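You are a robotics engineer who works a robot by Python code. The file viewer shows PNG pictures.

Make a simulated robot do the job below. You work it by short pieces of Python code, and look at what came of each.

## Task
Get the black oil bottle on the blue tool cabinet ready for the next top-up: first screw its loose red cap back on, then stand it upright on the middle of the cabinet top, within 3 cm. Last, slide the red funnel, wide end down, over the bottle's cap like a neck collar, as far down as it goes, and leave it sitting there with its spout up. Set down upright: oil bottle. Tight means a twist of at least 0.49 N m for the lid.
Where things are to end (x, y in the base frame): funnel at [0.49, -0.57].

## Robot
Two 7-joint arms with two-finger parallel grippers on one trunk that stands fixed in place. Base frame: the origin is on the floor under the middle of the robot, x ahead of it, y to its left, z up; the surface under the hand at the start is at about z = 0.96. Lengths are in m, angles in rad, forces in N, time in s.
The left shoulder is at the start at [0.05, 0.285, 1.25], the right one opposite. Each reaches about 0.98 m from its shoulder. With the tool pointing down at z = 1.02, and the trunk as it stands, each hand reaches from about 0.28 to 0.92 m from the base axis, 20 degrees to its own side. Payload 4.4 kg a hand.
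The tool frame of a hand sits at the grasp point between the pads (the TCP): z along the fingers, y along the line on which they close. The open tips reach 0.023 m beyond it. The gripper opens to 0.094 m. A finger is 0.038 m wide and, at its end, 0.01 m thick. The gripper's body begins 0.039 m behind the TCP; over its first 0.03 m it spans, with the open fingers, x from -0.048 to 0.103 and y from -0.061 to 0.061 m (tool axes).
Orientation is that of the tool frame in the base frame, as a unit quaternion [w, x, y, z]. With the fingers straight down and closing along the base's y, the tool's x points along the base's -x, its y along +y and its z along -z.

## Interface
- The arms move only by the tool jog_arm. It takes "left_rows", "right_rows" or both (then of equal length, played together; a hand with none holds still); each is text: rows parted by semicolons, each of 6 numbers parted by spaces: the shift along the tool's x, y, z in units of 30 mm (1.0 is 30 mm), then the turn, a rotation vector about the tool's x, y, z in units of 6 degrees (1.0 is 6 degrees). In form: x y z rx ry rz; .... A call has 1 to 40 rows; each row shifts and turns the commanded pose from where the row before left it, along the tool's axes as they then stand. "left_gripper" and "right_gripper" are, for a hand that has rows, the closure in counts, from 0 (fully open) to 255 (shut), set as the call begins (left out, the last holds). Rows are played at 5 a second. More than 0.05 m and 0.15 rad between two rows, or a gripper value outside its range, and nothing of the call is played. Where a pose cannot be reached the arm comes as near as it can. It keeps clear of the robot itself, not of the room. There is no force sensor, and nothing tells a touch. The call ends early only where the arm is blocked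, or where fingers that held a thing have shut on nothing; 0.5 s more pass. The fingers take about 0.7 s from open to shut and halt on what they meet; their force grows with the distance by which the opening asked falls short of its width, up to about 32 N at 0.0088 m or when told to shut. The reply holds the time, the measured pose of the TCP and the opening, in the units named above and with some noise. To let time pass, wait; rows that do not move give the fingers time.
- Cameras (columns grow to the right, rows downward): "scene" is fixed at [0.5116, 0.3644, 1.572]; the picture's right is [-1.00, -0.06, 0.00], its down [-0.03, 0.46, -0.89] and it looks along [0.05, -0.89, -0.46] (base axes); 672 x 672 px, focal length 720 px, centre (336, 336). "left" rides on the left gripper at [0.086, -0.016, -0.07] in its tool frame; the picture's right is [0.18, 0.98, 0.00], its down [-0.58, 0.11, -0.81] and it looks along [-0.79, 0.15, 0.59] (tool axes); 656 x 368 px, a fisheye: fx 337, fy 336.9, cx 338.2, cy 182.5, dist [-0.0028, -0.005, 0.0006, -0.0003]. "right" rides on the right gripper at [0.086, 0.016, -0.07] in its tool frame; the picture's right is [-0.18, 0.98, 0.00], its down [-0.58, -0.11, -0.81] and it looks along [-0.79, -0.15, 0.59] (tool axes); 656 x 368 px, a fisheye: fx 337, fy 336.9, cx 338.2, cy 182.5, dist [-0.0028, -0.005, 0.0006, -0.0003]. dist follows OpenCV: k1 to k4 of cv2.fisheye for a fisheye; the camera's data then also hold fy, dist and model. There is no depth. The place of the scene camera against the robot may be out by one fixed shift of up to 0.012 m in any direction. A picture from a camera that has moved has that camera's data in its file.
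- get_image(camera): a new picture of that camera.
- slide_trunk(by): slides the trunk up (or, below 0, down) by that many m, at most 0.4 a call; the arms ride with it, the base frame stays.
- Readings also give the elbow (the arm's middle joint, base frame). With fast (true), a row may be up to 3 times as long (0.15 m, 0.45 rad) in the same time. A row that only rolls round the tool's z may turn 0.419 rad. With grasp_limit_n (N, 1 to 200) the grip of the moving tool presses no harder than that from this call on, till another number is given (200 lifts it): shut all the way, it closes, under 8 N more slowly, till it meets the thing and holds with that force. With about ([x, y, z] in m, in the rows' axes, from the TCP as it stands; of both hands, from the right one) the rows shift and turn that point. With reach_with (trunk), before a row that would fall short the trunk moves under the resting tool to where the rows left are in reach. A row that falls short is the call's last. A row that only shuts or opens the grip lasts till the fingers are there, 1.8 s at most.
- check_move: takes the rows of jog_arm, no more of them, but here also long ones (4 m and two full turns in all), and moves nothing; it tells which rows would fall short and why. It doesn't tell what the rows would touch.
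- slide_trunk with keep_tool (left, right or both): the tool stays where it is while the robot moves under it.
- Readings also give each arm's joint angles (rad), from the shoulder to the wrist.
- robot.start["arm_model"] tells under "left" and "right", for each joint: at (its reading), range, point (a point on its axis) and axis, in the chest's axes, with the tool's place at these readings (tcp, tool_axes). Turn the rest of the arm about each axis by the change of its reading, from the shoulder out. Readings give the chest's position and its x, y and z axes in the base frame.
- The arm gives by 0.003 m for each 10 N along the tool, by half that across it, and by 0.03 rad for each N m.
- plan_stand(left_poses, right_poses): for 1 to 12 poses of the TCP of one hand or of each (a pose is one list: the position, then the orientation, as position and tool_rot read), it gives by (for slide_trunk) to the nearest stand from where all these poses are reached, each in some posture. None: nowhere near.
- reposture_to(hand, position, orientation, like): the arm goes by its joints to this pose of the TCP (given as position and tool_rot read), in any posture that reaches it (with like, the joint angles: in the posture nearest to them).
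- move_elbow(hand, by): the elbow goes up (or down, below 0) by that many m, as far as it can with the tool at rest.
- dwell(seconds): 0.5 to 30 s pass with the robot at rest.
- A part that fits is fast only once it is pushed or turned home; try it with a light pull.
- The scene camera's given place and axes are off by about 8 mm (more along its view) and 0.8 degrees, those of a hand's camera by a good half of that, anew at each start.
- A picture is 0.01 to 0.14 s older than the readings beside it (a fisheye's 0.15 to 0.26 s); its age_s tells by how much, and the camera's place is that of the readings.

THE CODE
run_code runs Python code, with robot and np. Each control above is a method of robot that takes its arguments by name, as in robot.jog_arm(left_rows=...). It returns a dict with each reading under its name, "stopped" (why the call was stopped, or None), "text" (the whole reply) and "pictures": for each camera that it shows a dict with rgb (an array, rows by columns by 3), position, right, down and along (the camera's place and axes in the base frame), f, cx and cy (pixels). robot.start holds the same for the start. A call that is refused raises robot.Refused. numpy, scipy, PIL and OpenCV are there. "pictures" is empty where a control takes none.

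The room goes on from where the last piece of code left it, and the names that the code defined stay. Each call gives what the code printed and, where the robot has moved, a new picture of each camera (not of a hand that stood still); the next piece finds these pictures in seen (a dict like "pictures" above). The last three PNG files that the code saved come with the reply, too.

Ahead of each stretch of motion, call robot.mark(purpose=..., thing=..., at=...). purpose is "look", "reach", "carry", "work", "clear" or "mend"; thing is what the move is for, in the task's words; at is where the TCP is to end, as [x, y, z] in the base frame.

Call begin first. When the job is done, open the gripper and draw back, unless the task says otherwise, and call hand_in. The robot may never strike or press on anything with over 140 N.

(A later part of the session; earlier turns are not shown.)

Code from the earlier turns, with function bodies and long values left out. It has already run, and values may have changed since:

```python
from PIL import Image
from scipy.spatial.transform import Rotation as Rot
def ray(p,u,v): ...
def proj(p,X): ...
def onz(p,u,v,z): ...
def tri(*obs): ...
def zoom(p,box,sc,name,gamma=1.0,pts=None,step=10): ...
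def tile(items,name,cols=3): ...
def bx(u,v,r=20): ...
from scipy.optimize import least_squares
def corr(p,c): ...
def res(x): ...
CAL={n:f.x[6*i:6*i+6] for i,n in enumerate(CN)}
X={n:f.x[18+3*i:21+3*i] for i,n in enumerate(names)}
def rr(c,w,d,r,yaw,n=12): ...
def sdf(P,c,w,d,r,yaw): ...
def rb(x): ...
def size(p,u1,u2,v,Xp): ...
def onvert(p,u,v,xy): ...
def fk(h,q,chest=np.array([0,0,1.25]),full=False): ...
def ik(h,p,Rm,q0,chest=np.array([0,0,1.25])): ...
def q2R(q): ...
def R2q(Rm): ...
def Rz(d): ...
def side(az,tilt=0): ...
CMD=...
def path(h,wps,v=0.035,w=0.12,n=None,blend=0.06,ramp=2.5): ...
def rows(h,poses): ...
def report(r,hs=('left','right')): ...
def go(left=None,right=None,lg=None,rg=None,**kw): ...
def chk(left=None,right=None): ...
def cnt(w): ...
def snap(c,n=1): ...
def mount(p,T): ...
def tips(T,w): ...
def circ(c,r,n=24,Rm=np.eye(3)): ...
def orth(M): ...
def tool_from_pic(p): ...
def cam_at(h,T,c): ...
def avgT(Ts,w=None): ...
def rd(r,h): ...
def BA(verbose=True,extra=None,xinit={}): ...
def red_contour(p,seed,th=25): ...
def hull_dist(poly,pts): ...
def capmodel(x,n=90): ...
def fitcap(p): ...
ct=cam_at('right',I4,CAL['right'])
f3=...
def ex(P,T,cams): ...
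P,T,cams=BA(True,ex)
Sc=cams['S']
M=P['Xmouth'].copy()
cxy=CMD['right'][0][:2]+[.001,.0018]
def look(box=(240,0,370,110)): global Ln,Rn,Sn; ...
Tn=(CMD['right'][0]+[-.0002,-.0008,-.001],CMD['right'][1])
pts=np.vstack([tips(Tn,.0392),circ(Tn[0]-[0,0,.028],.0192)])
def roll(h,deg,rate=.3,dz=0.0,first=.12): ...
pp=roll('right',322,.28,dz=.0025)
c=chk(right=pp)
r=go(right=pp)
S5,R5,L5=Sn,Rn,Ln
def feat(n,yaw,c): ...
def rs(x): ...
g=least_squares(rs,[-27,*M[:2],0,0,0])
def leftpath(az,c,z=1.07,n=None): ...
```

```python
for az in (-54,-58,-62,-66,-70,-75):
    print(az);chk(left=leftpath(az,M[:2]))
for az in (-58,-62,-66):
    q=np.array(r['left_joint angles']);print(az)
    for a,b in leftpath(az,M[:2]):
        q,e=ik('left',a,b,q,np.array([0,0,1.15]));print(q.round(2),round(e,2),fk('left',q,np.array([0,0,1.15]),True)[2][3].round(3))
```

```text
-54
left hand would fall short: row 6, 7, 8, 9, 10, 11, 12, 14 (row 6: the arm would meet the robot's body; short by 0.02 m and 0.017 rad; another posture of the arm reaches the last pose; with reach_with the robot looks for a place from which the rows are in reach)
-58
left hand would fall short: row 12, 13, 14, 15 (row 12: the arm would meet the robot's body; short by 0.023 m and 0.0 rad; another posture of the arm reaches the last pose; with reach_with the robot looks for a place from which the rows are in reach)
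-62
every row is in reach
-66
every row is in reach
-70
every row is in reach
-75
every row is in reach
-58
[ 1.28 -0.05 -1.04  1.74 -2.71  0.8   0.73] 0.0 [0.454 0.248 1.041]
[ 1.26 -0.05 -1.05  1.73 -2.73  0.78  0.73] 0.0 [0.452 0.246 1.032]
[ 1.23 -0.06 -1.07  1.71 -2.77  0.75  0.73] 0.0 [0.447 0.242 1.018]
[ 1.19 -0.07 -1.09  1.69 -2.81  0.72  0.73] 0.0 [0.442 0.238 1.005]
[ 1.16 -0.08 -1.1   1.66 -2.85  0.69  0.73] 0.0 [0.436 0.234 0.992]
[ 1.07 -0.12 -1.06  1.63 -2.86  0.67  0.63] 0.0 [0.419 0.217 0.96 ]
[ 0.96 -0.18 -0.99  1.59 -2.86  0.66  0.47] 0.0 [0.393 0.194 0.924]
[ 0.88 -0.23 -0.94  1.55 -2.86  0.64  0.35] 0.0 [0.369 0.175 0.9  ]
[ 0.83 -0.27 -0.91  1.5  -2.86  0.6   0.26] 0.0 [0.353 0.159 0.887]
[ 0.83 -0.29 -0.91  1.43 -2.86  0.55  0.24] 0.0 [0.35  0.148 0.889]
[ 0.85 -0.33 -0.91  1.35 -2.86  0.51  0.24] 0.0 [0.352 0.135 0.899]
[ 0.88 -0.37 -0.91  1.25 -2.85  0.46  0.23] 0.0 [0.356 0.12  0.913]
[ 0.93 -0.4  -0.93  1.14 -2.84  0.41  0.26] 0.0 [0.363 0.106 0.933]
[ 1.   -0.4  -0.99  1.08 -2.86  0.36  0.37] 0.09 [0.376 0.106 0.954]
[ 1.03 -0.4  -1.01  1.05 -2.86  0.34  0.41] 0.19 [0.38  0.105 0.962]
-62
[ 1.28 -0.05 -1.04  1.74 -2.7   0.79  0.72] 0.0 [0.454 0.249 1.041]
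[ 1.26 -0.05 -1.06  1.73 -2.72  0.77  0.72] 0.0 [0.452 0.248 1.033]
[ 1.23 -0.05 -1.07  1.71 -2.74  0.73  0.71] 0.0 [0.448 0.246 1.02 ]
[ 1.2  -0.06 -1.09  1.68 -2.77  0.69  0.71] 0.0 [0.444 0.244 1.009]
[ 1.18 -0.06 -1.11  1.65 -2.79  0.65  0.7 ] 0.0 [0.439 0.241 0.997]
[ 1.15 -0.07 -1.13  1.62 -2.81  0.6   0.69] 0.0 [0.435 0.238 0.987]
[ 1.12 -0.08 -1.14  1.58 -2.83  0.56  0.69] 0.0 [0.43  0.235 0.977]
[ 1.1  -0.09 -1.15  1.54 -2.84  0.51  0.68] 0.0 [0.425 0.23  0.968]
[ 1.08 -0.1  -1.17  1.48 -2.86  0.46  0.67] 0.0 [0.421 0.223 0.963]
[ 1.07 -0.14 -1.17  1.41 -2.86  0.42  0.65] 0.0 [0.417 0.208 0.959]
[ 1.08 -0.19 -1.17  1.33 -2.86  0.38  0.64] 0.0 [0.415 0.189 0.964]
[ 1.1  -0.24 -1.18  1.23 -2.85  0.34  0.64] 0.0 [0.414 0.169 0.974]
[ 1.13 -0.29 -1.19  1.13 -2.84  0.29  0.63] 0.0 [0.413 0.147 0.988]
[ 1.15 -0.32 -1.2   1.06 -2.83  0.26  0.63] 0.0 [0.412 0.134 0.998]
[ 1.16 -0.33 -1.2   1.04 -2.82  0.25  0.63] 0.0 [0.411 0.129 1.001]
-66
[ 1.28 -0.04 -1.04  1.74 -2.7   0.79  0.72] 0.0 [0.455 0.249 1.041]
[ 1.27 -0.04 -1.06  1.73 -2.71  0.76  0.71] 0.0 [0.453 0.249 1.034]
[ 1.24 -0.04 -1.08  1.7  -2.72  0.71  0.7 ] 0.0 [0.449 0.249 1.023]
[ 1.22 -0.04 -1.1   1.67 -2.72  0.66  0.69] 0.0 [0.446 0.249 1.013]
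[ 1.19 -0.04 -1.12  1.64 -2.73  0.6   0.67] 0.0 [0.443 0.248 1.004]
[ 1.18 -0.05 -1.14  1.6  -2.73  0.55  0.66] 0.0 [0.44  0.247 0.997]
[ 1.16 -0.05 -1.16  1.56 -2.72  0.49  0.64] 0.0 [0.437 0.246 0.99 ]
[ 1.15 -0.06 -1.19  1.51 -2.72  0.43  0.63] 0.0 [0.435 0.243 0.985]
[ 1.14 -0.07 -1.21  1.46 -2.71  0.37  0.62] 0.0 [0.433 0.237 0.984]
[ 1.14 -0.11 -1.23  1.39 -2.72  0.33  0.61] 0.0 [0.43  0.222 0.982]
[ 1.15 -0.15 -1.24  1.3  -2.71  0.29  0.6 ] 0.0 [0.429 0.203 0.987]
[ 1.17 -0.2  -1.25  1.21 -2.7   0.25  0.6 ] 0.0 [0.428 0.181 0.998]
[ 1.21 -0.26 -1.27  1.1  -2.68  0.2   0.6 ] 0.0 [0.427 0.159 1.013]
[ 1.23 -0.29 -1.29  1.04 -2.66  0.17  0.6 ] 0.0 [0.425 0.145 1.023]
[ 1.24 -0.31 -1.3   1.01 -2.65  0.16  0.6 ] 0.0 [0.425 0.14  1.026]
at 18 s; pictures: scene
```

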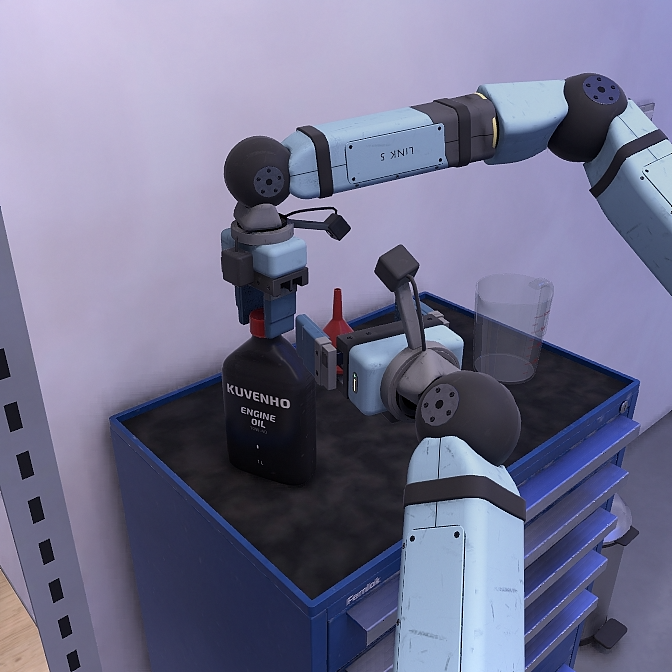

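```python
robot.mark(purpose='work',thing='red cap',at=[*map(float,cxy),1.192])
r=go(right=[(CMD['right'][0]+[0,0,.0025],CMD['right'][1])],rg=cnt(.058))
assert r['right_gripper_width']>.05
r=go(right=roll('right',-285,.40,first=.2))
r=go(right=[CMD['right']],rg=255);R6=snap('right',2);r6=r
az=-67;a=side(az)[:,2]
pl=path('left',[(np.r_[M[:2],1.085]-a*.14,side(az)),(np.r_[M[:2],1.07]-a*.11,None)],v=.026)
pr=path('right',[(CMD['right'][0],CMD['right'][1]@Rz(45))],n=len(pl))
c=chk(left=pl,right=pr);assert 'every row' in c['text']
r=go(left=pl,right=pr);look()
zoom(Ln,(180,0,500,270),4,'b.png',.6)
zoom(Sn,(200,280,380,520),6,'a.png',.6)
```

```text
t 18.7 stopped None chest [-0.0008, -0.001, 1.151]
left pos [0.5289, -0.2315, 1.2557] err mm [-0.4 -0.4  0.7] rot err deg [-0.15 -0.1   0.2 ] w 0.0938 
  q [1.286, -0.047, -1.038, 1.749, -2.709, 0.806, 0.731] elbow [0.4549, 0.2479, 1.0429]
right pos [0.6462, -0.4035, 1.1921] err mm [-0.9  0.3  0.1] rot err deg [-0.16 -0.2  -0.2 ] w 0.0581 
  q [-0.709, 2.433, 0.688, 1.447, -0.932, 1.452, 2.721] elbow [0.276, -0.5509, 1.3878]
t 22.0 stopped None chest [0.0006, 0.0009, 1.149]
left pos [0.5278, -0.2304, 1.256] err mm [-1.5  0.7  1. ] rot err deg [-0.18  0.01  0.31] w 0.0938 
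  q [1.288, -0.047, -1.037, 1.749, -2.707, 0.806, 0.73] elbow [0.4549, 0.2479, 1.0429]
right pos [0.6464, -0.403, 1.1922] err mm [-0.7  0.8  0.2] rot err deg [ 0.08 -0.14 -0.18] w 0.0581 
  q [-0.897, 2.314, 1.033, 1.447, -1.136, 1.614, -2.161] elbow [0.2877, -0.5841, 1.3277]
t 22.5 stopped None chest [0.0007, 0.0009, 1.1491]
left pos [0.5279, -0.2305, 1.2558] err mm [-1.4  0.6  0.8] rot err deg [-0.18  0.01  0.09] w 0.0938 
  q [1.288, -0.047, -1.037, 1.749, -2.707, 0.806, 0.73] elbow [0.457, 0.2484, 1.0405]
right pos [0.6467, -0.4028, 1.1924] err mm [-0.4  1.   0.4] rot err deg [-0.14 -0.08  0.04] w 0.0382 
  q [-0.895, 2.316, 1.031, 1.447, -1.136, 1.616, -2.164] elbow [0.2888, -0.583, 1.3277]
every row is in reach
t 25.2 stopped None chest [0.0007, 0.0009, 1.1493]
left pos [0.6052, -0.3027, 1.0687] err mm [ 1.3  0.6 -1.3] rot err deg [-0.4  -0.02  0.25] w 0.0938 
  q [1.094, -0.124, -1.189, 1.358, -2.62, 0.311, 0.449] elbow [0.4214, 0.2169, 0.9669]
right pos [0.6464, -0.4032, 1.1923] err mm [-0.7  0.6  0.3] rot err deg [-0.23 -0.12  0.14] w 0.0381 
  q [-0.848, 2.34, 0.948, 1.445, -1.093, 1.58, -1.396] elbow [0.2885, -0.5759, 1.3462]
pic tcp err [-0.4  0.8 -0.8] [-0.28 -0.01  0.17]
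at 25 s; pictures: scene, right, left, b.png, a.png
```

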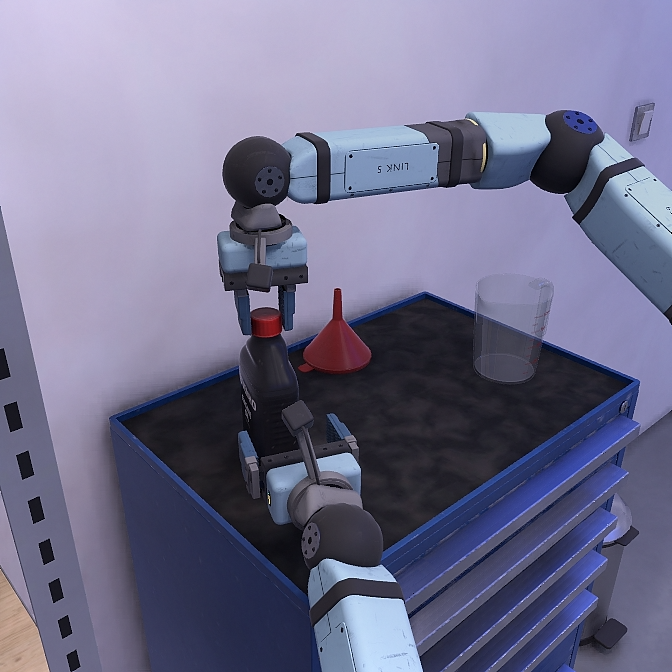

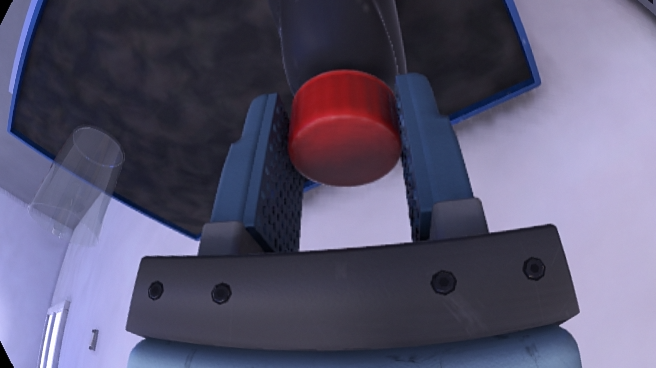

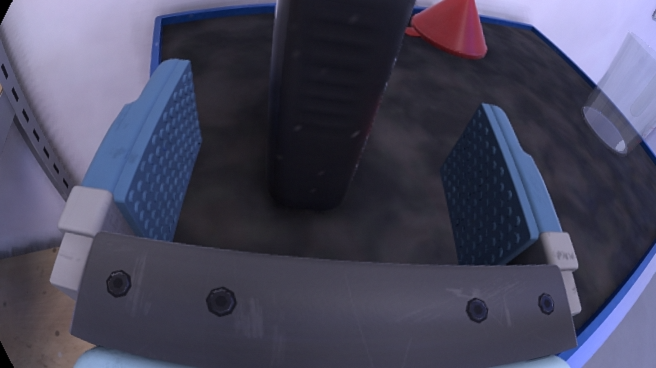

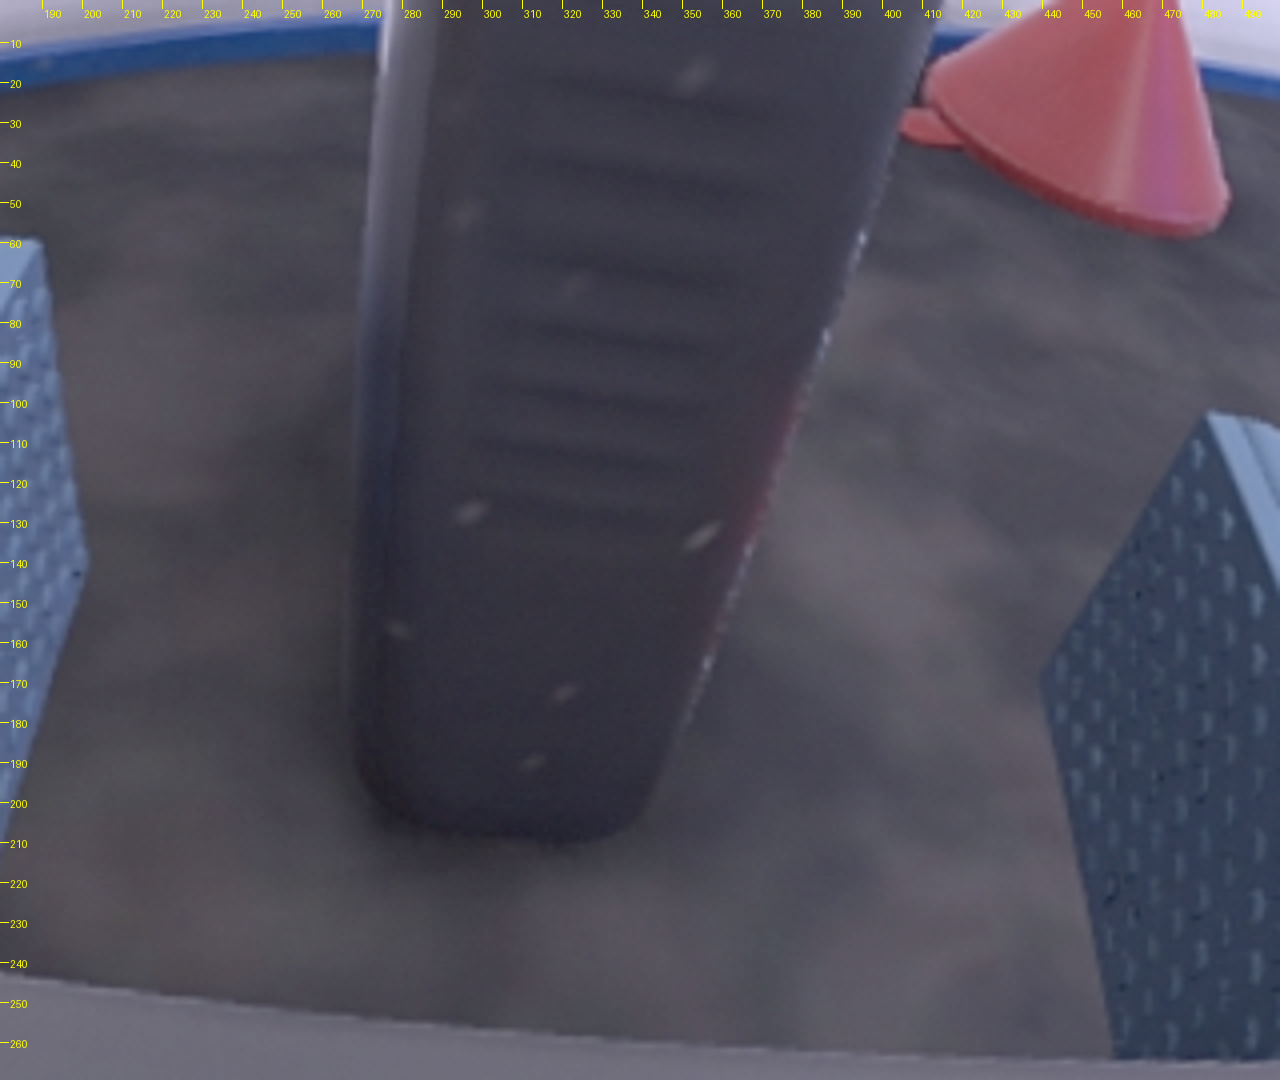

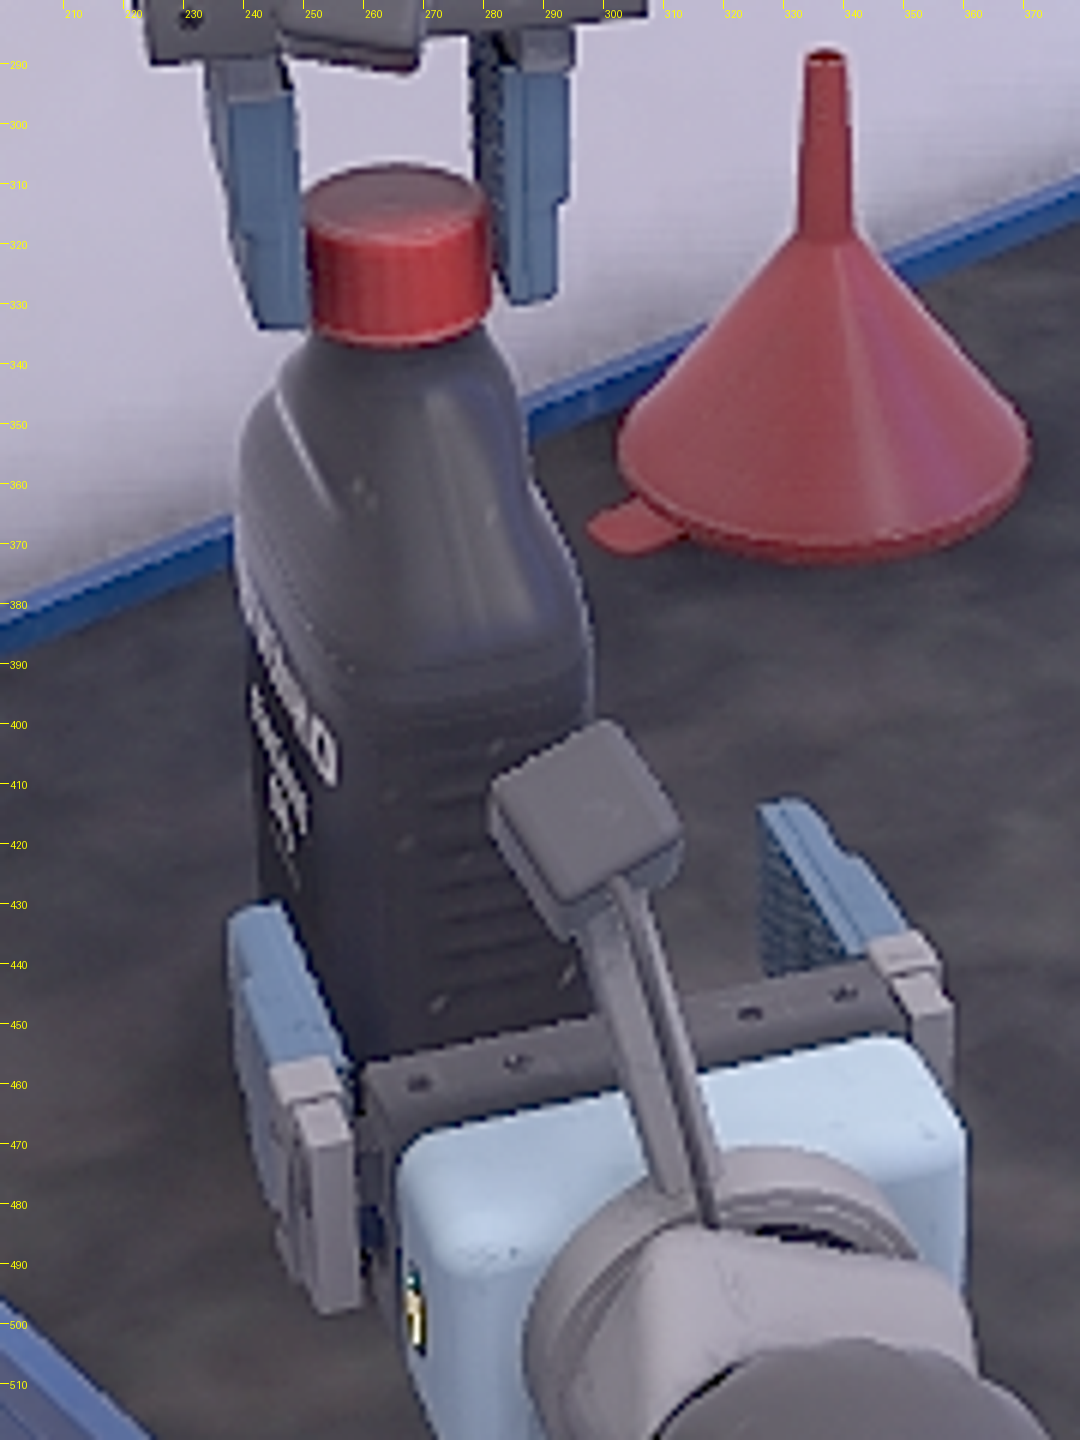

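```python
S7,R7,L7,r7=Sn,Rn,Ln,r
TL=avgT([tool_from_pic(L7),rd(r,'left'),CMD['left']]);cl=cam_at('left',TL,CAL['left'])
for uv in [(268,185),(273,199),(287,207),(303,208.5),(320,210),(337,205),(347,185)]:
    print(uv,TL[1].T@(onz(cl,*uv,.963)-TL[0]))
print('axis',TL[1].T@(np.r_[M[:2],1.07]-TL[0]))
pts=np.vstack([np.c_[rr(M[:2]+[0,.001],.114,.059,.02,np.radians(-67)),np.full(48,z)] for z in (.963,1.07)])
zoom(L7,(180,0,500,270),4,'b.png',.6,proj(cl,pts))
print(proj(Sc,feat('O',-67,M[:2])))
```

```text
(268, 185) [-0.106  -0.0252  0.0672]
(273, 199) [-0.106  -0.0208  0.0567]
(287, 207) [-0.106  -0.0113  0.0517]
(303, 208.5) [-0.106  -0.001   0.0518]
(320, 210) [-0.106   0.0099  0.052 ]
(337, 205) [-0.106  0.021  0.057]
(347, 185) [-0.1061  0.028   0.0741]
axis [0.0008 0.0011 0.1097]
[254.3683 403.4896]
at 25 s; pictures: b.png
```

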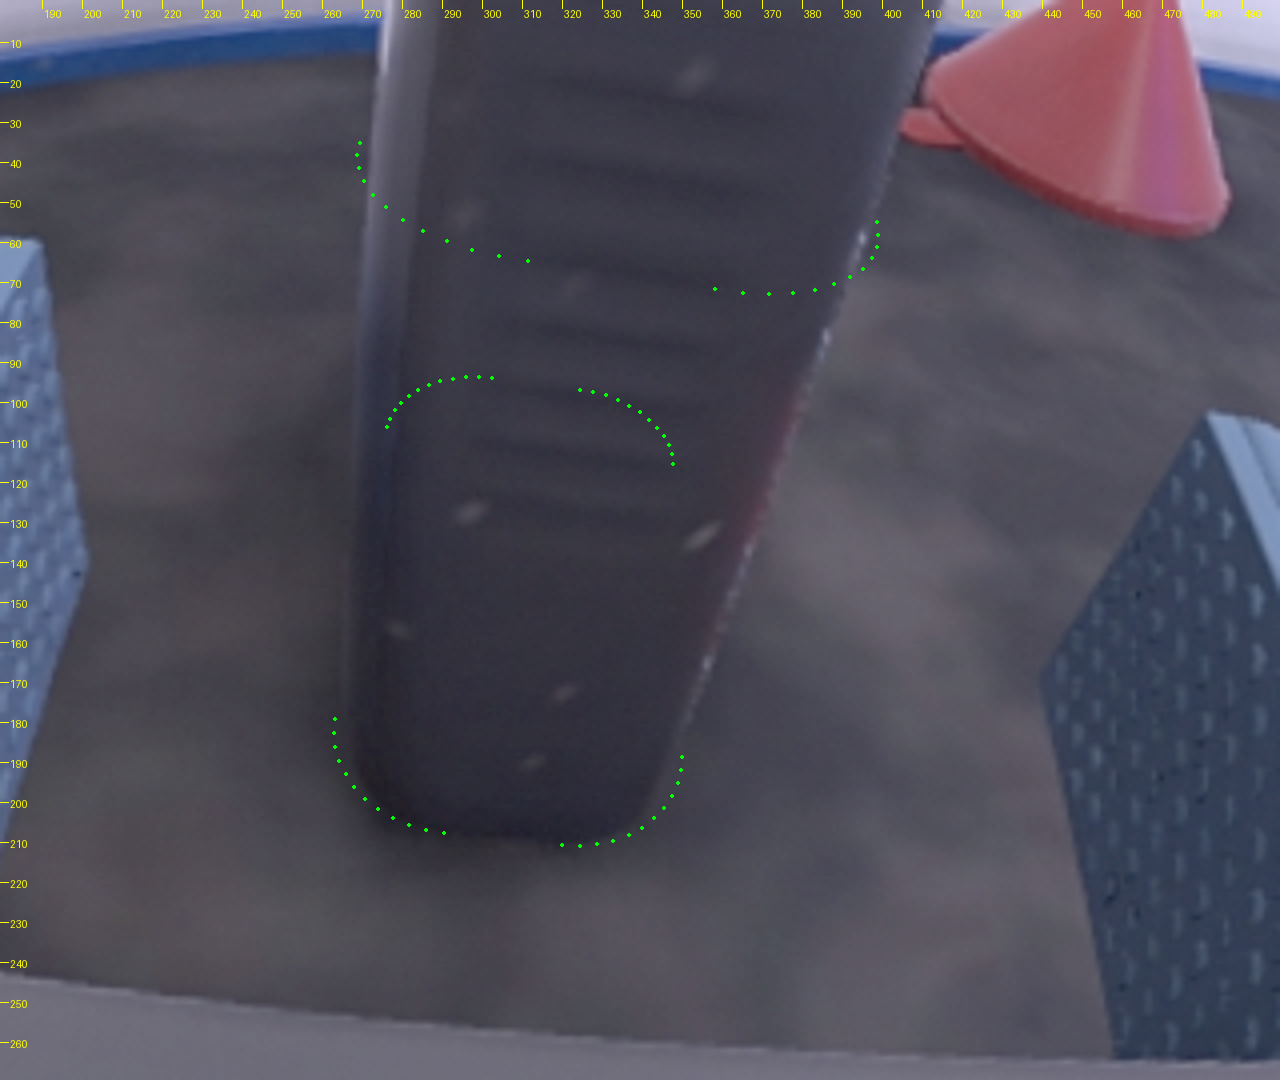

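```python
gl=CMD['left'][0]+a*.081
pl=path('left',[(gl,None)],v=.022);c=chk(left=pl);assert 'every row' in c['text']
robot.mark(purpose='reach',thing='oil bottle',at=[float(v) for v in gl])
r=go(left=pl)
r=go(left=[CMD['left']],lg=255)
assert .045<r['left_gripper_width']<.068
look();S8,R8,L8,r8=Sn,Rn,Ln,r
robot.mark(purpose='work',thing='red cap',at=[*map(float,cxy),1.192])
r=go(right=roll('right',35,.13,first=.08));look()
def pair(ps,box,sc,name,g=.7):
    ims=[Image.fromarray((255*(p['rgb']/255.)**g).astype(np.uint8)).crop(box).resize(((box[2]-box[0])*sc,(box[3]-box[1])*sc),Image.BICUBIC) for p in ps]
    Image.fromarray(np.hstack([np.array(i) for i in ims])).save(name)
pair([R8,Rn],(270,50,420,200),6,'a.png',1.)
```

```text
every row is in reach
t 26.9 stopped None chest [0.0006, 0.0009, 1.1494]
left pos [0.6353, -0.3799, 1.07] err mm [-0.2 -2.   0. ] rot err deg [-0.27 -0.11  0.25] w 0.0938 
  q [1.215, -0.312, -1.262, 1.009, -2.492, 0.159, 0.403] elbow [0.4231, 0.1389, 1.0205]
right pos [0.6464, -0.4031, 1.1923] err mm [-0.7  0.7  0.3] rot err deg [-0.2  -0.28 -0.02] w 0.0381 
  q [-0.848, 2.339, 0.948, 1.445, -1.093, 1.576, -1.396] elbow [0.2885, -0.5759, 1.3462]
t 28.1 stopped None chest [0.0005, 0.001, 1.1494]
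left pos [0.636, -0.3771, 1.0703] err mm [0.5 0.8 0.3] rot err deg [-0.34 -0.07  0.18] w 0.0568 
  q [1.22, -0.309, -1.269, 1.009, -2.485, 0.155, 0.403] elbow [0.4199, 0.1384, 1.0206]
right pos [0.6461, -0.4033, 1.1923] err mm [-1.   0.5  0.3] rot err deg [-0.13 -0.19 -0.18] w 0.0381 
  q [-0.848, 2.339, 0.948, 1.445, -1.093, 1.578, -1.395] elbow [0.2885, -0.5759, 1.3462]
pic tcp err [-0.2  0.2 -0.8] [-0.15  0.05 -0.12]
t 29.7 stopped None chest [0.0004, 0.0007, 1.1495]
left pos [0.6357, -0.3776, 1.0707] err mm [0.2 0.3 0.7] rot err deg [-0.36  0.34 -1.5 ] w 0.0571 
  q [1.267, -0.295, -1.337, 1.002, -2.405, 0.11, 0.421] elbow [0.4278, 0.147, 1.0366]
right pos [0.6451, -0.4047, 1.1907] err mm [-2.  -0.9 -1.3] rot err deg [0.3  0.36 2.05] w 0.0388 
  q [-0.805, 2.363, 0.869, 1.445, -1.042, 1.546, -0.843] elbow [0.2827, -0.5713, 1.3563]
pic tcp err [-0.3  0.4  0.6] [0.12 0.19 2.21]
at 30 s; pictures: scene, right, left, a.png
```

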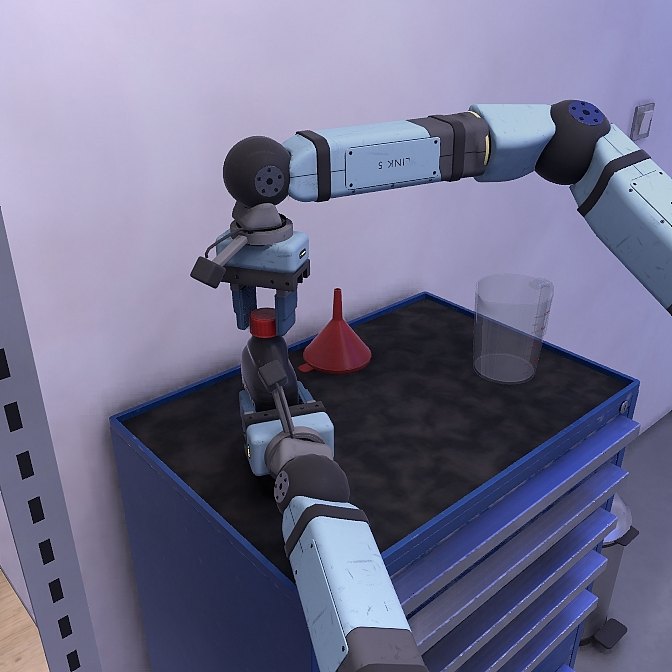

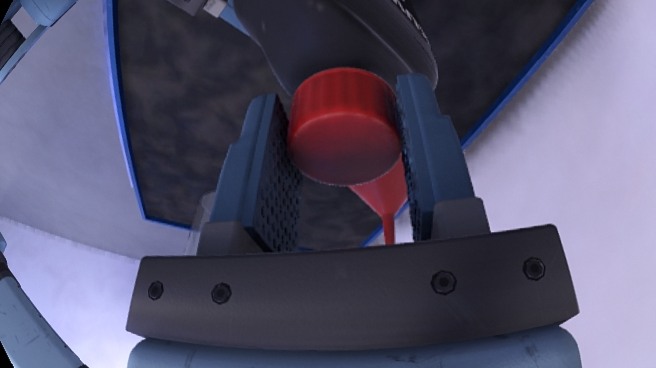

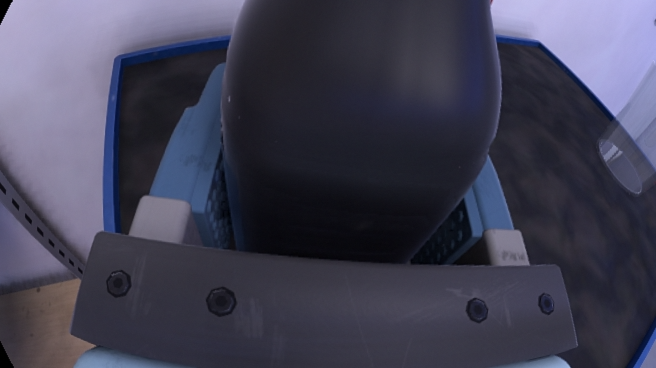

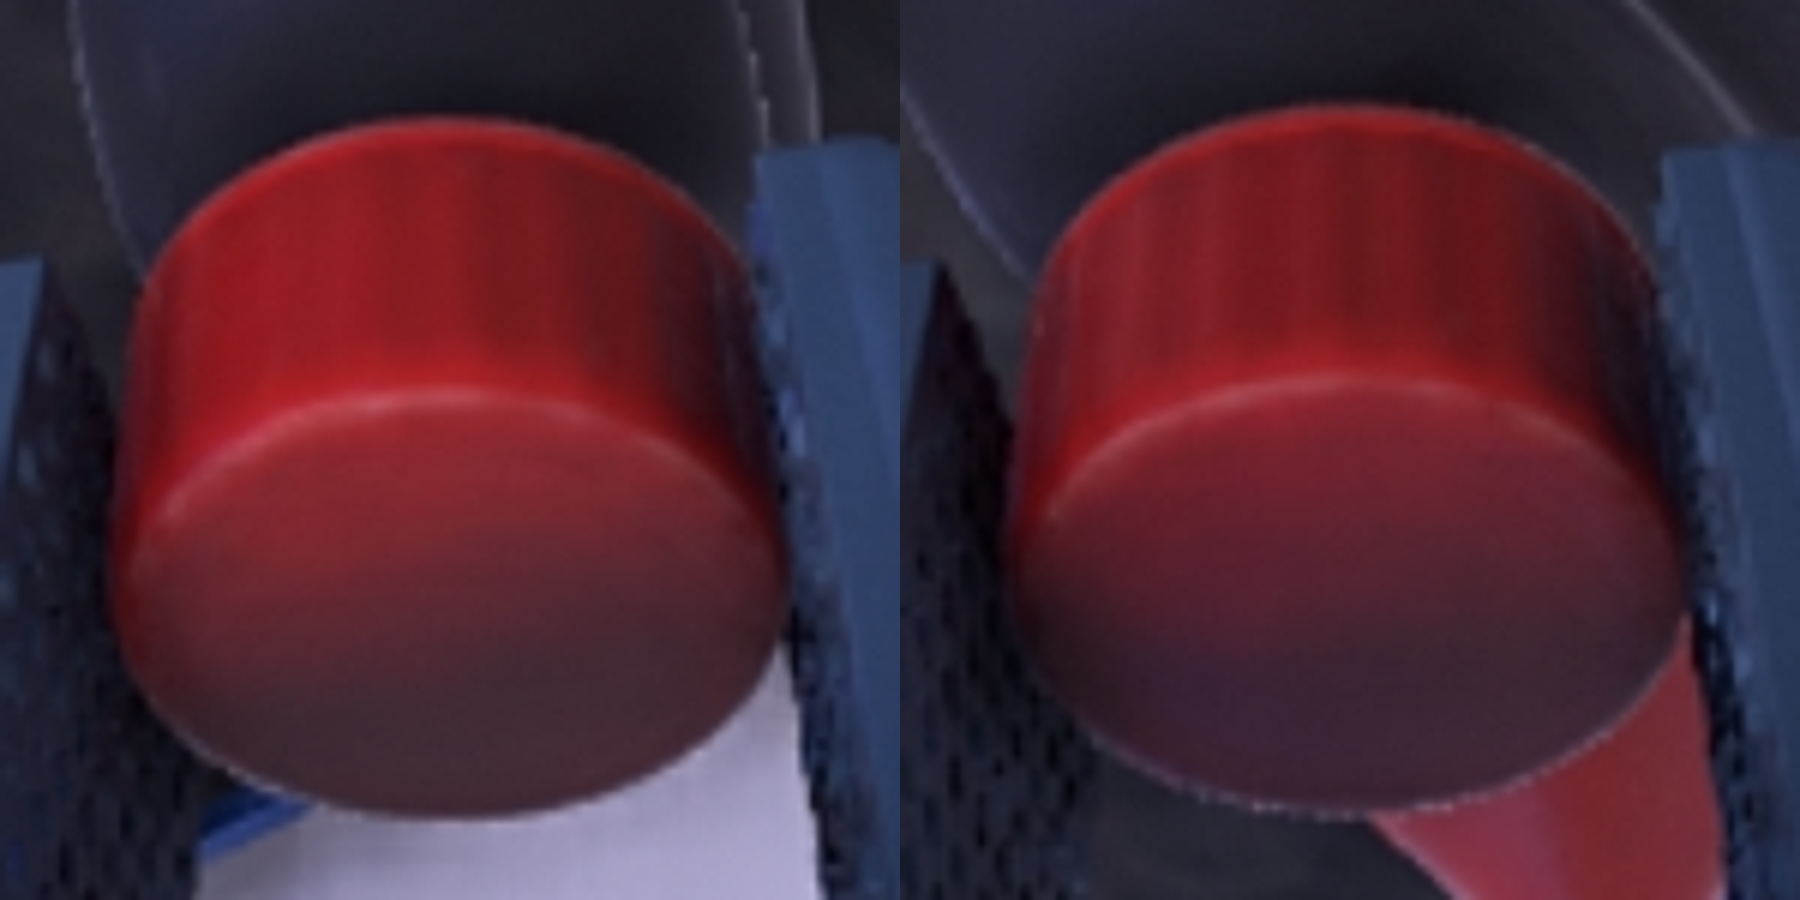

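```python
bk=gl-a*.19+[0,0,.06]
pl=path('left',[(gl-a*.09,None),(bk,None)],v=.032);c=chk(left=pl);assert 'every row' in c['text']
robot.mark(purpose='clear',thing='oil bottle',at=[float(v) for v in bk])
r=go(left=[CMD['left']],lg=0)
assert r['left_gripper_width']>.085
r=go(left=pl);look()
cr7=cam_at('right',avgT([tool_from_pic(R7),rd(r7,'right')]),CAL['right'])
sw=tri((Sc,643,121),(cams['L3'],649,56),(cr7,95,340));nn=np.array([.7071,-.7071,0]);print('switch',sw,sw[0]@nn,'rim',X['cA']@nn,'funnel',X['ftip']@nn)
MID=np.array([.493,-.567]);p0=CMD['right'][0]
pr=path('right',[(p0+[0,0,.03],None),([*MID,p0[2]+.03],None),([*MID,p0[2]],None)],v=.02);chk(right=pr)
```

```text
every row is in reach
t 30.8 stopped None chest [0.0006, 0.0009, 1.1495]
left pos [0.6345, -0.3791, 1.0696] err mm [-1.  -1.2 -0.4] rot err deg [ 0.27 -0.18  0.07] w 0.0938 
  q [1.229, -0.307, -1.279, 1.009, -2.475, 0.155, 0.405] elbow [0.4219, 0.1398, 1.0235]
right pos [0.6472, -0.404, 1.1917] err mm [ 0.1 -0.2 -0.3] rot err deg [0.25 0.04 0.01] w 0.0383 
  q [-0.803, 2.365, 0.866, 1.443, -1.038, 1.541, -0.81] elbow [0.2827, -0.5713, 1.3563]
t 33.1 stopped None chest [-0.0006, 0.0012, 1.1507]
left pos [0.5612, -0.2016, 1.1283] err mm [-0.1  1.4 -1.7] rot err deg [ 0.2  -0.13  0.14] w 0.0938 
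  q [1.084, 0.089, -1.098, 1.737, -2.562, 0.515, 0.471] elbow [0.4237, 0.3033, 0.9603]
right pos [0.6473, -0.4041, 1.1917] err mm [ 0.2 -0.3 -0.3] rot err deg [0.25 0.04 0.17] w 0.0383 
  q [-0.803, 2.363, 0.866, 1.443, -1.038, 1.539, -0.81] elbow [0.2835, -0.5688, 1.3564]
pic tcp err [ 0.9  0.5 -0.7] [0.16 0.14 0.15]
switch (array([-0.1516, -1.5817,  1.1881]), [0.0028, 0.0051, 0.0041]) 1.011231241543008 rim 0.9711406019086269 funnel 0.9072095465366591
every row is in reach
at 33 s; pictures: scene, left
```

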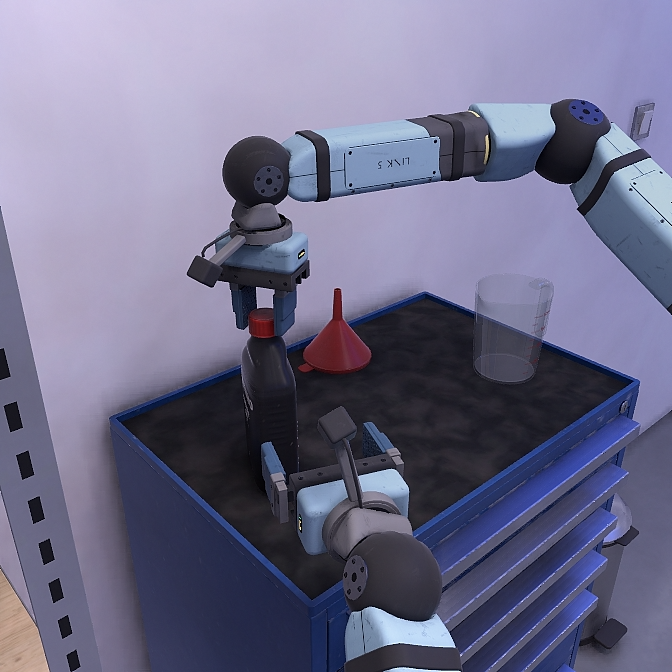

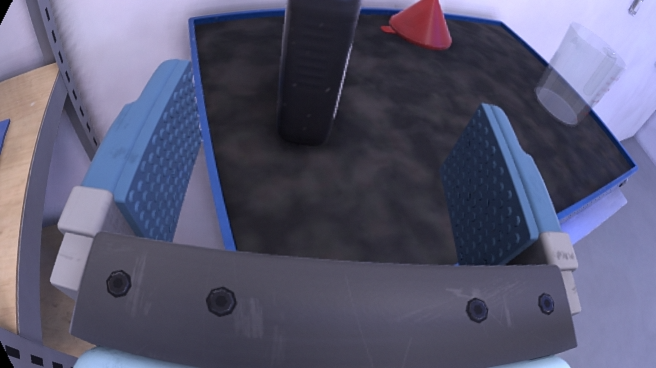

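```python
pr=path('right',[(p0+[0,0,.03],None),([*MID,p0[2]+.03],None),([*MID,p0[2]-.001],None)],v=.02,ramp=3.5,blend=.045)
robot.mark(purpose='carry',thing='oil bottle',at=[*map(float,MID),float(p0[2])])
r=go(right=pr);look()
pts=np.vstack([np.c_[rr(MID,.114,.057,.02,np.radians(-71)),np.full(48,z)] for z in (.963,1.11)]+[circ([*MID,1.186],.019)])
zoom(Sn,(290,220,470,450),6,'a.png',.6,proj(Sc,pts))
```

```text
t 35.0 stopped stopped in row 8 (right hand): the held thing left the tool; the commanded pose is now the measured one chest [-0.0007, 0.0009, 1.1506]
left pos [0.5614, -0.2017, 1.1282] err mm [ 0.1  1.3 -1.8] rot err deg [ 0.14 -0.09 -0.16] w 0.0938 
  q [1.084, 0.089, -1.1, 1.735, -2.56, 0.513, 0.469] elbow [0.4248, 0.3085, 0.9595]
right pos [0.5846, -0.4696, 1.2224] err mm [91.6 97.4 31.4] rot err deg [ 0.32 -0.05  0.01] w 0.0 
  q [-0.651, 2.185, 0.831, 1.557, -1.091, 1.644, -0.846] elbow [0.2173, -0.6195, 1.3472]
time_s: 35.0
left_position: [0.5614, -0.2017, 1.1282]
left_tool_rot: [0.39, 0.589, -0.392, 0.589]
left_gripper_width: 0.0938
left_joint angles: [1.084, 0.089, -1.1, 1.735, -2.56, 0.513, 0.469]
left_elbow: [0.4248, 0.3085, 0.9595]
right_position: [0.5846, -0.4696, 1.2224]
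right_tool_rot: [-0.002, 0.804, 0.595, 0.002]
right_gripper_width: 0.0
right_joint angles: [-0.651, 2.185, 0.831, 1.557, -1.091, 1.644, -0.846]
right_elbow: [0.2173, -0.6195, 1.3472]
right joints allow a turn about the tool's z of: [4.014, -2.094]
trunk travel left (down, up): [-0.23, 0.333]
chest position: [-0.0007, 0.0009, 1.1506]
chest axes: [[1.0, 0.0001, 0.0003], [-0.0001, 1.0, 0.0003], [-0.0003, -0.0003, 1.0]]
stopped in row 8 (right hand): the held thing left the tool; the commanded pose is now the measured one
pic tcp err [90.3 97.4 30.9] [ 0.24 -0.15  0.19]
at 35 s; pictures: scene, right, left, a.png
```

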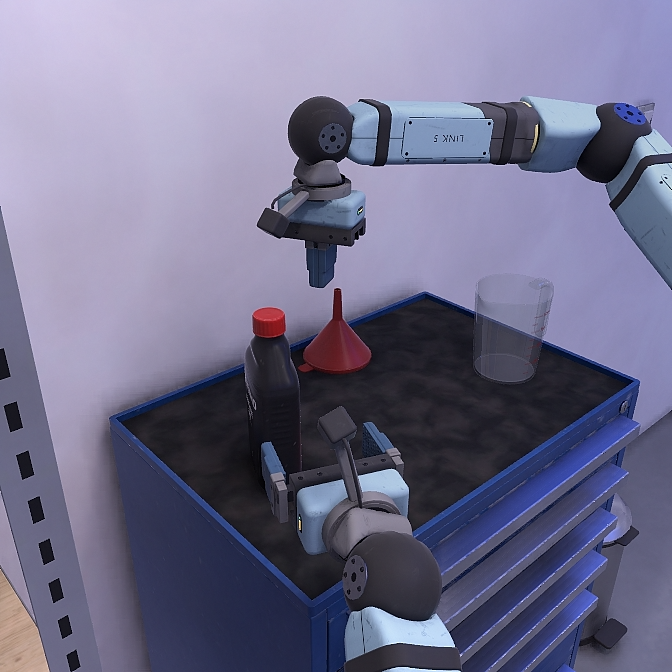

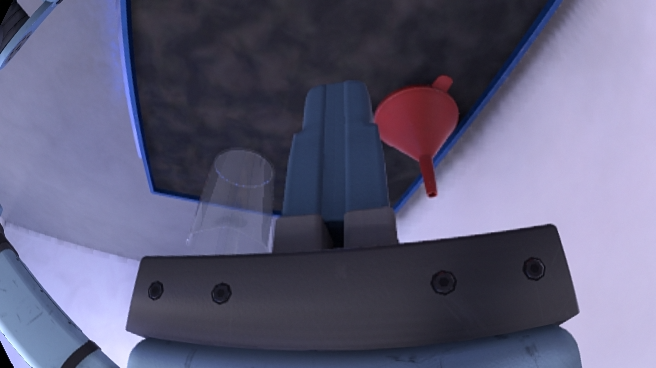

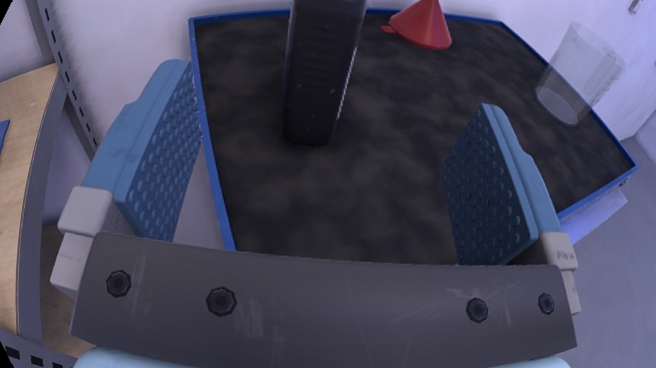

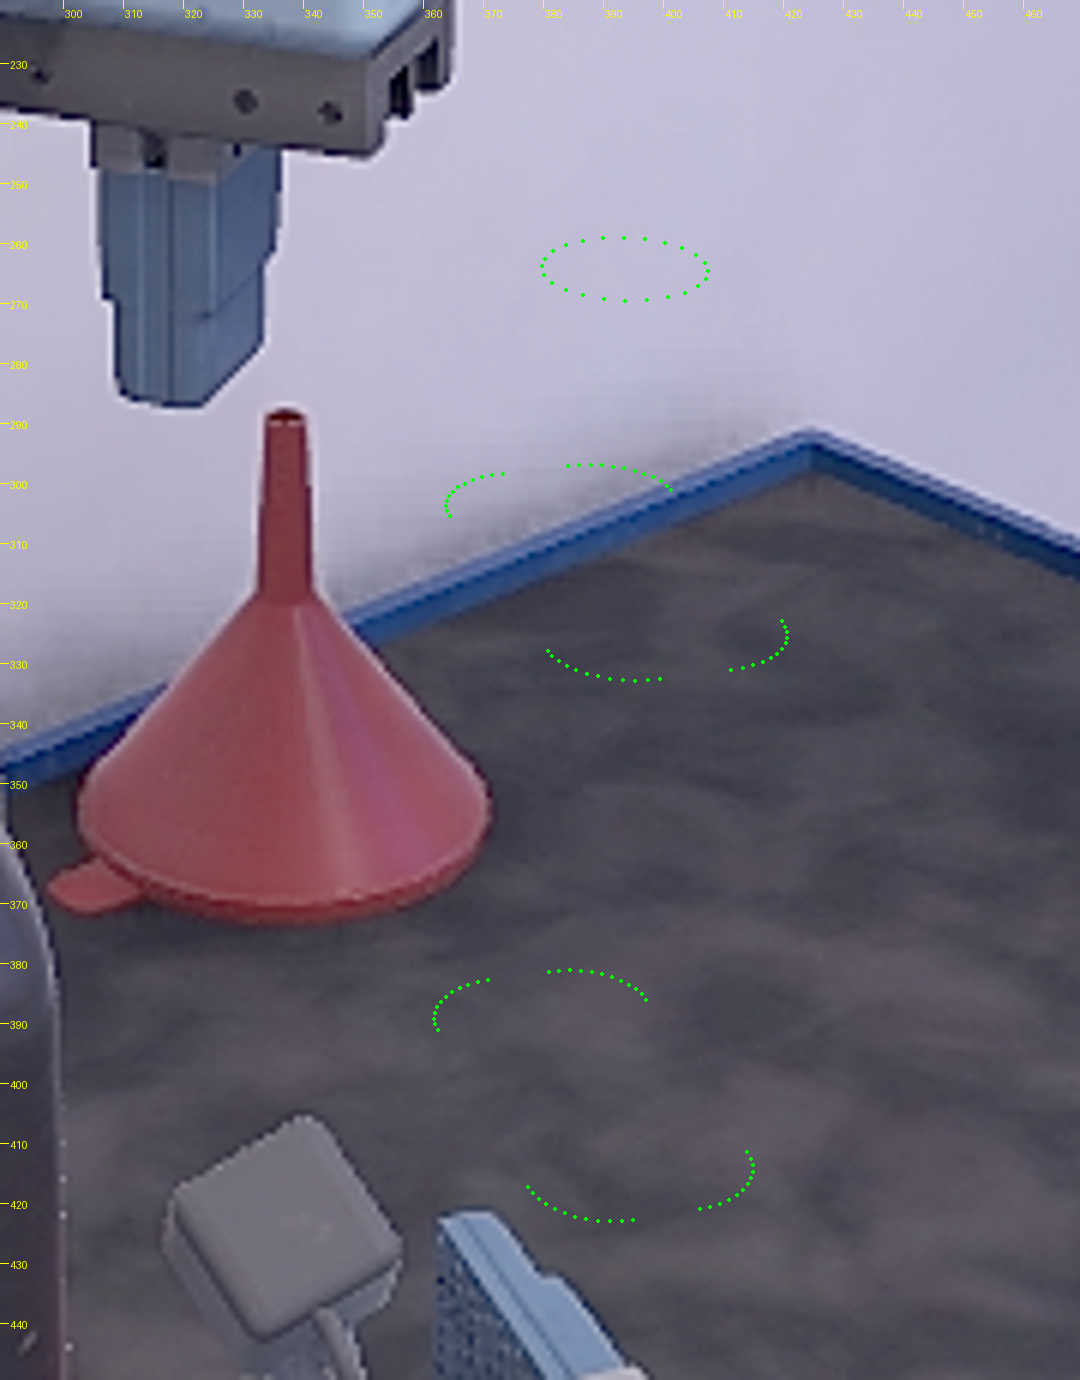

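```python
S9,R9,L9,r9=Sn,Rn,Ln,r
CMD['right']=avgT([tool_from_pic(R9),rd(r9,'right')])
def capworld(x,rad=.019,hh=.0225,n=90):
    return np.vstack([circ([x[0],x[1],x[2]],rad-.001,n),circ([x[0],x[1],x[2]-.001],rad,n),circ([x[0],x[1],x[2]-hh],rad,n)])
c=red_contour(S9,(269,322),35)
for zt in (1.185,1.186,1.187):
    f=least_squares(lambda x:hull_dist(proj(Sc,capworld([x[0],x[1],zt],x[2])),c),[.643,-.405,.019],x_scale=.001);print(zt,f.x,f.fun.std())
TL=avgT([tool_from_pic(L9),rd(r,'left'),CMD['left']]);cl=cam_at('left',TL,CAL['left'])
zoom(S9,(235,295,305,360),12,'/tmp/1.png',.7,proj(Sc,capworld([f.x[0],f.x[1],1.187],n=24)))
zoom(S7,(235,295,305,360),12,'/tmp/2.png',.7,proj(Sc,capworld([.6466,-.4035,1.186],n=24)))
Image.fromarray(np.hstack([np.array(Image.open(f'/tmp/{i}.png')) for i in (1,2)])).save('a.png')
pts=np.vstack([np.c_[rr(f.x[:2],.114,.057,.02,np.radians(-69)),np.full(48,z)] for z in (.963,)]+[X['cA'],X['cC']])
zoom(L9,(180,0,520,170),5,'b.png',.6,proj(cl,pts))
cr9=cam_at('right',CMD['right'],CAL['right'])
zoom(R9,(360,60,480,210),8,'c.png',.7,proj(cr9,np.vstack([X['ftip'],circ([*X['ftip'][:2],.967],.056)])))
```

```text
1.185 [ 0.6425 -0.4058  0.0186] 0.20560638829630365
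1.186 [ 0.6422 -0.4038  0.0186] 0.20745861871598556
1.187 [ 0.6419 -0.4019  0.0185] 0.20998615146112345
at 35 s; pictures: a.png, b.png, c.png
```

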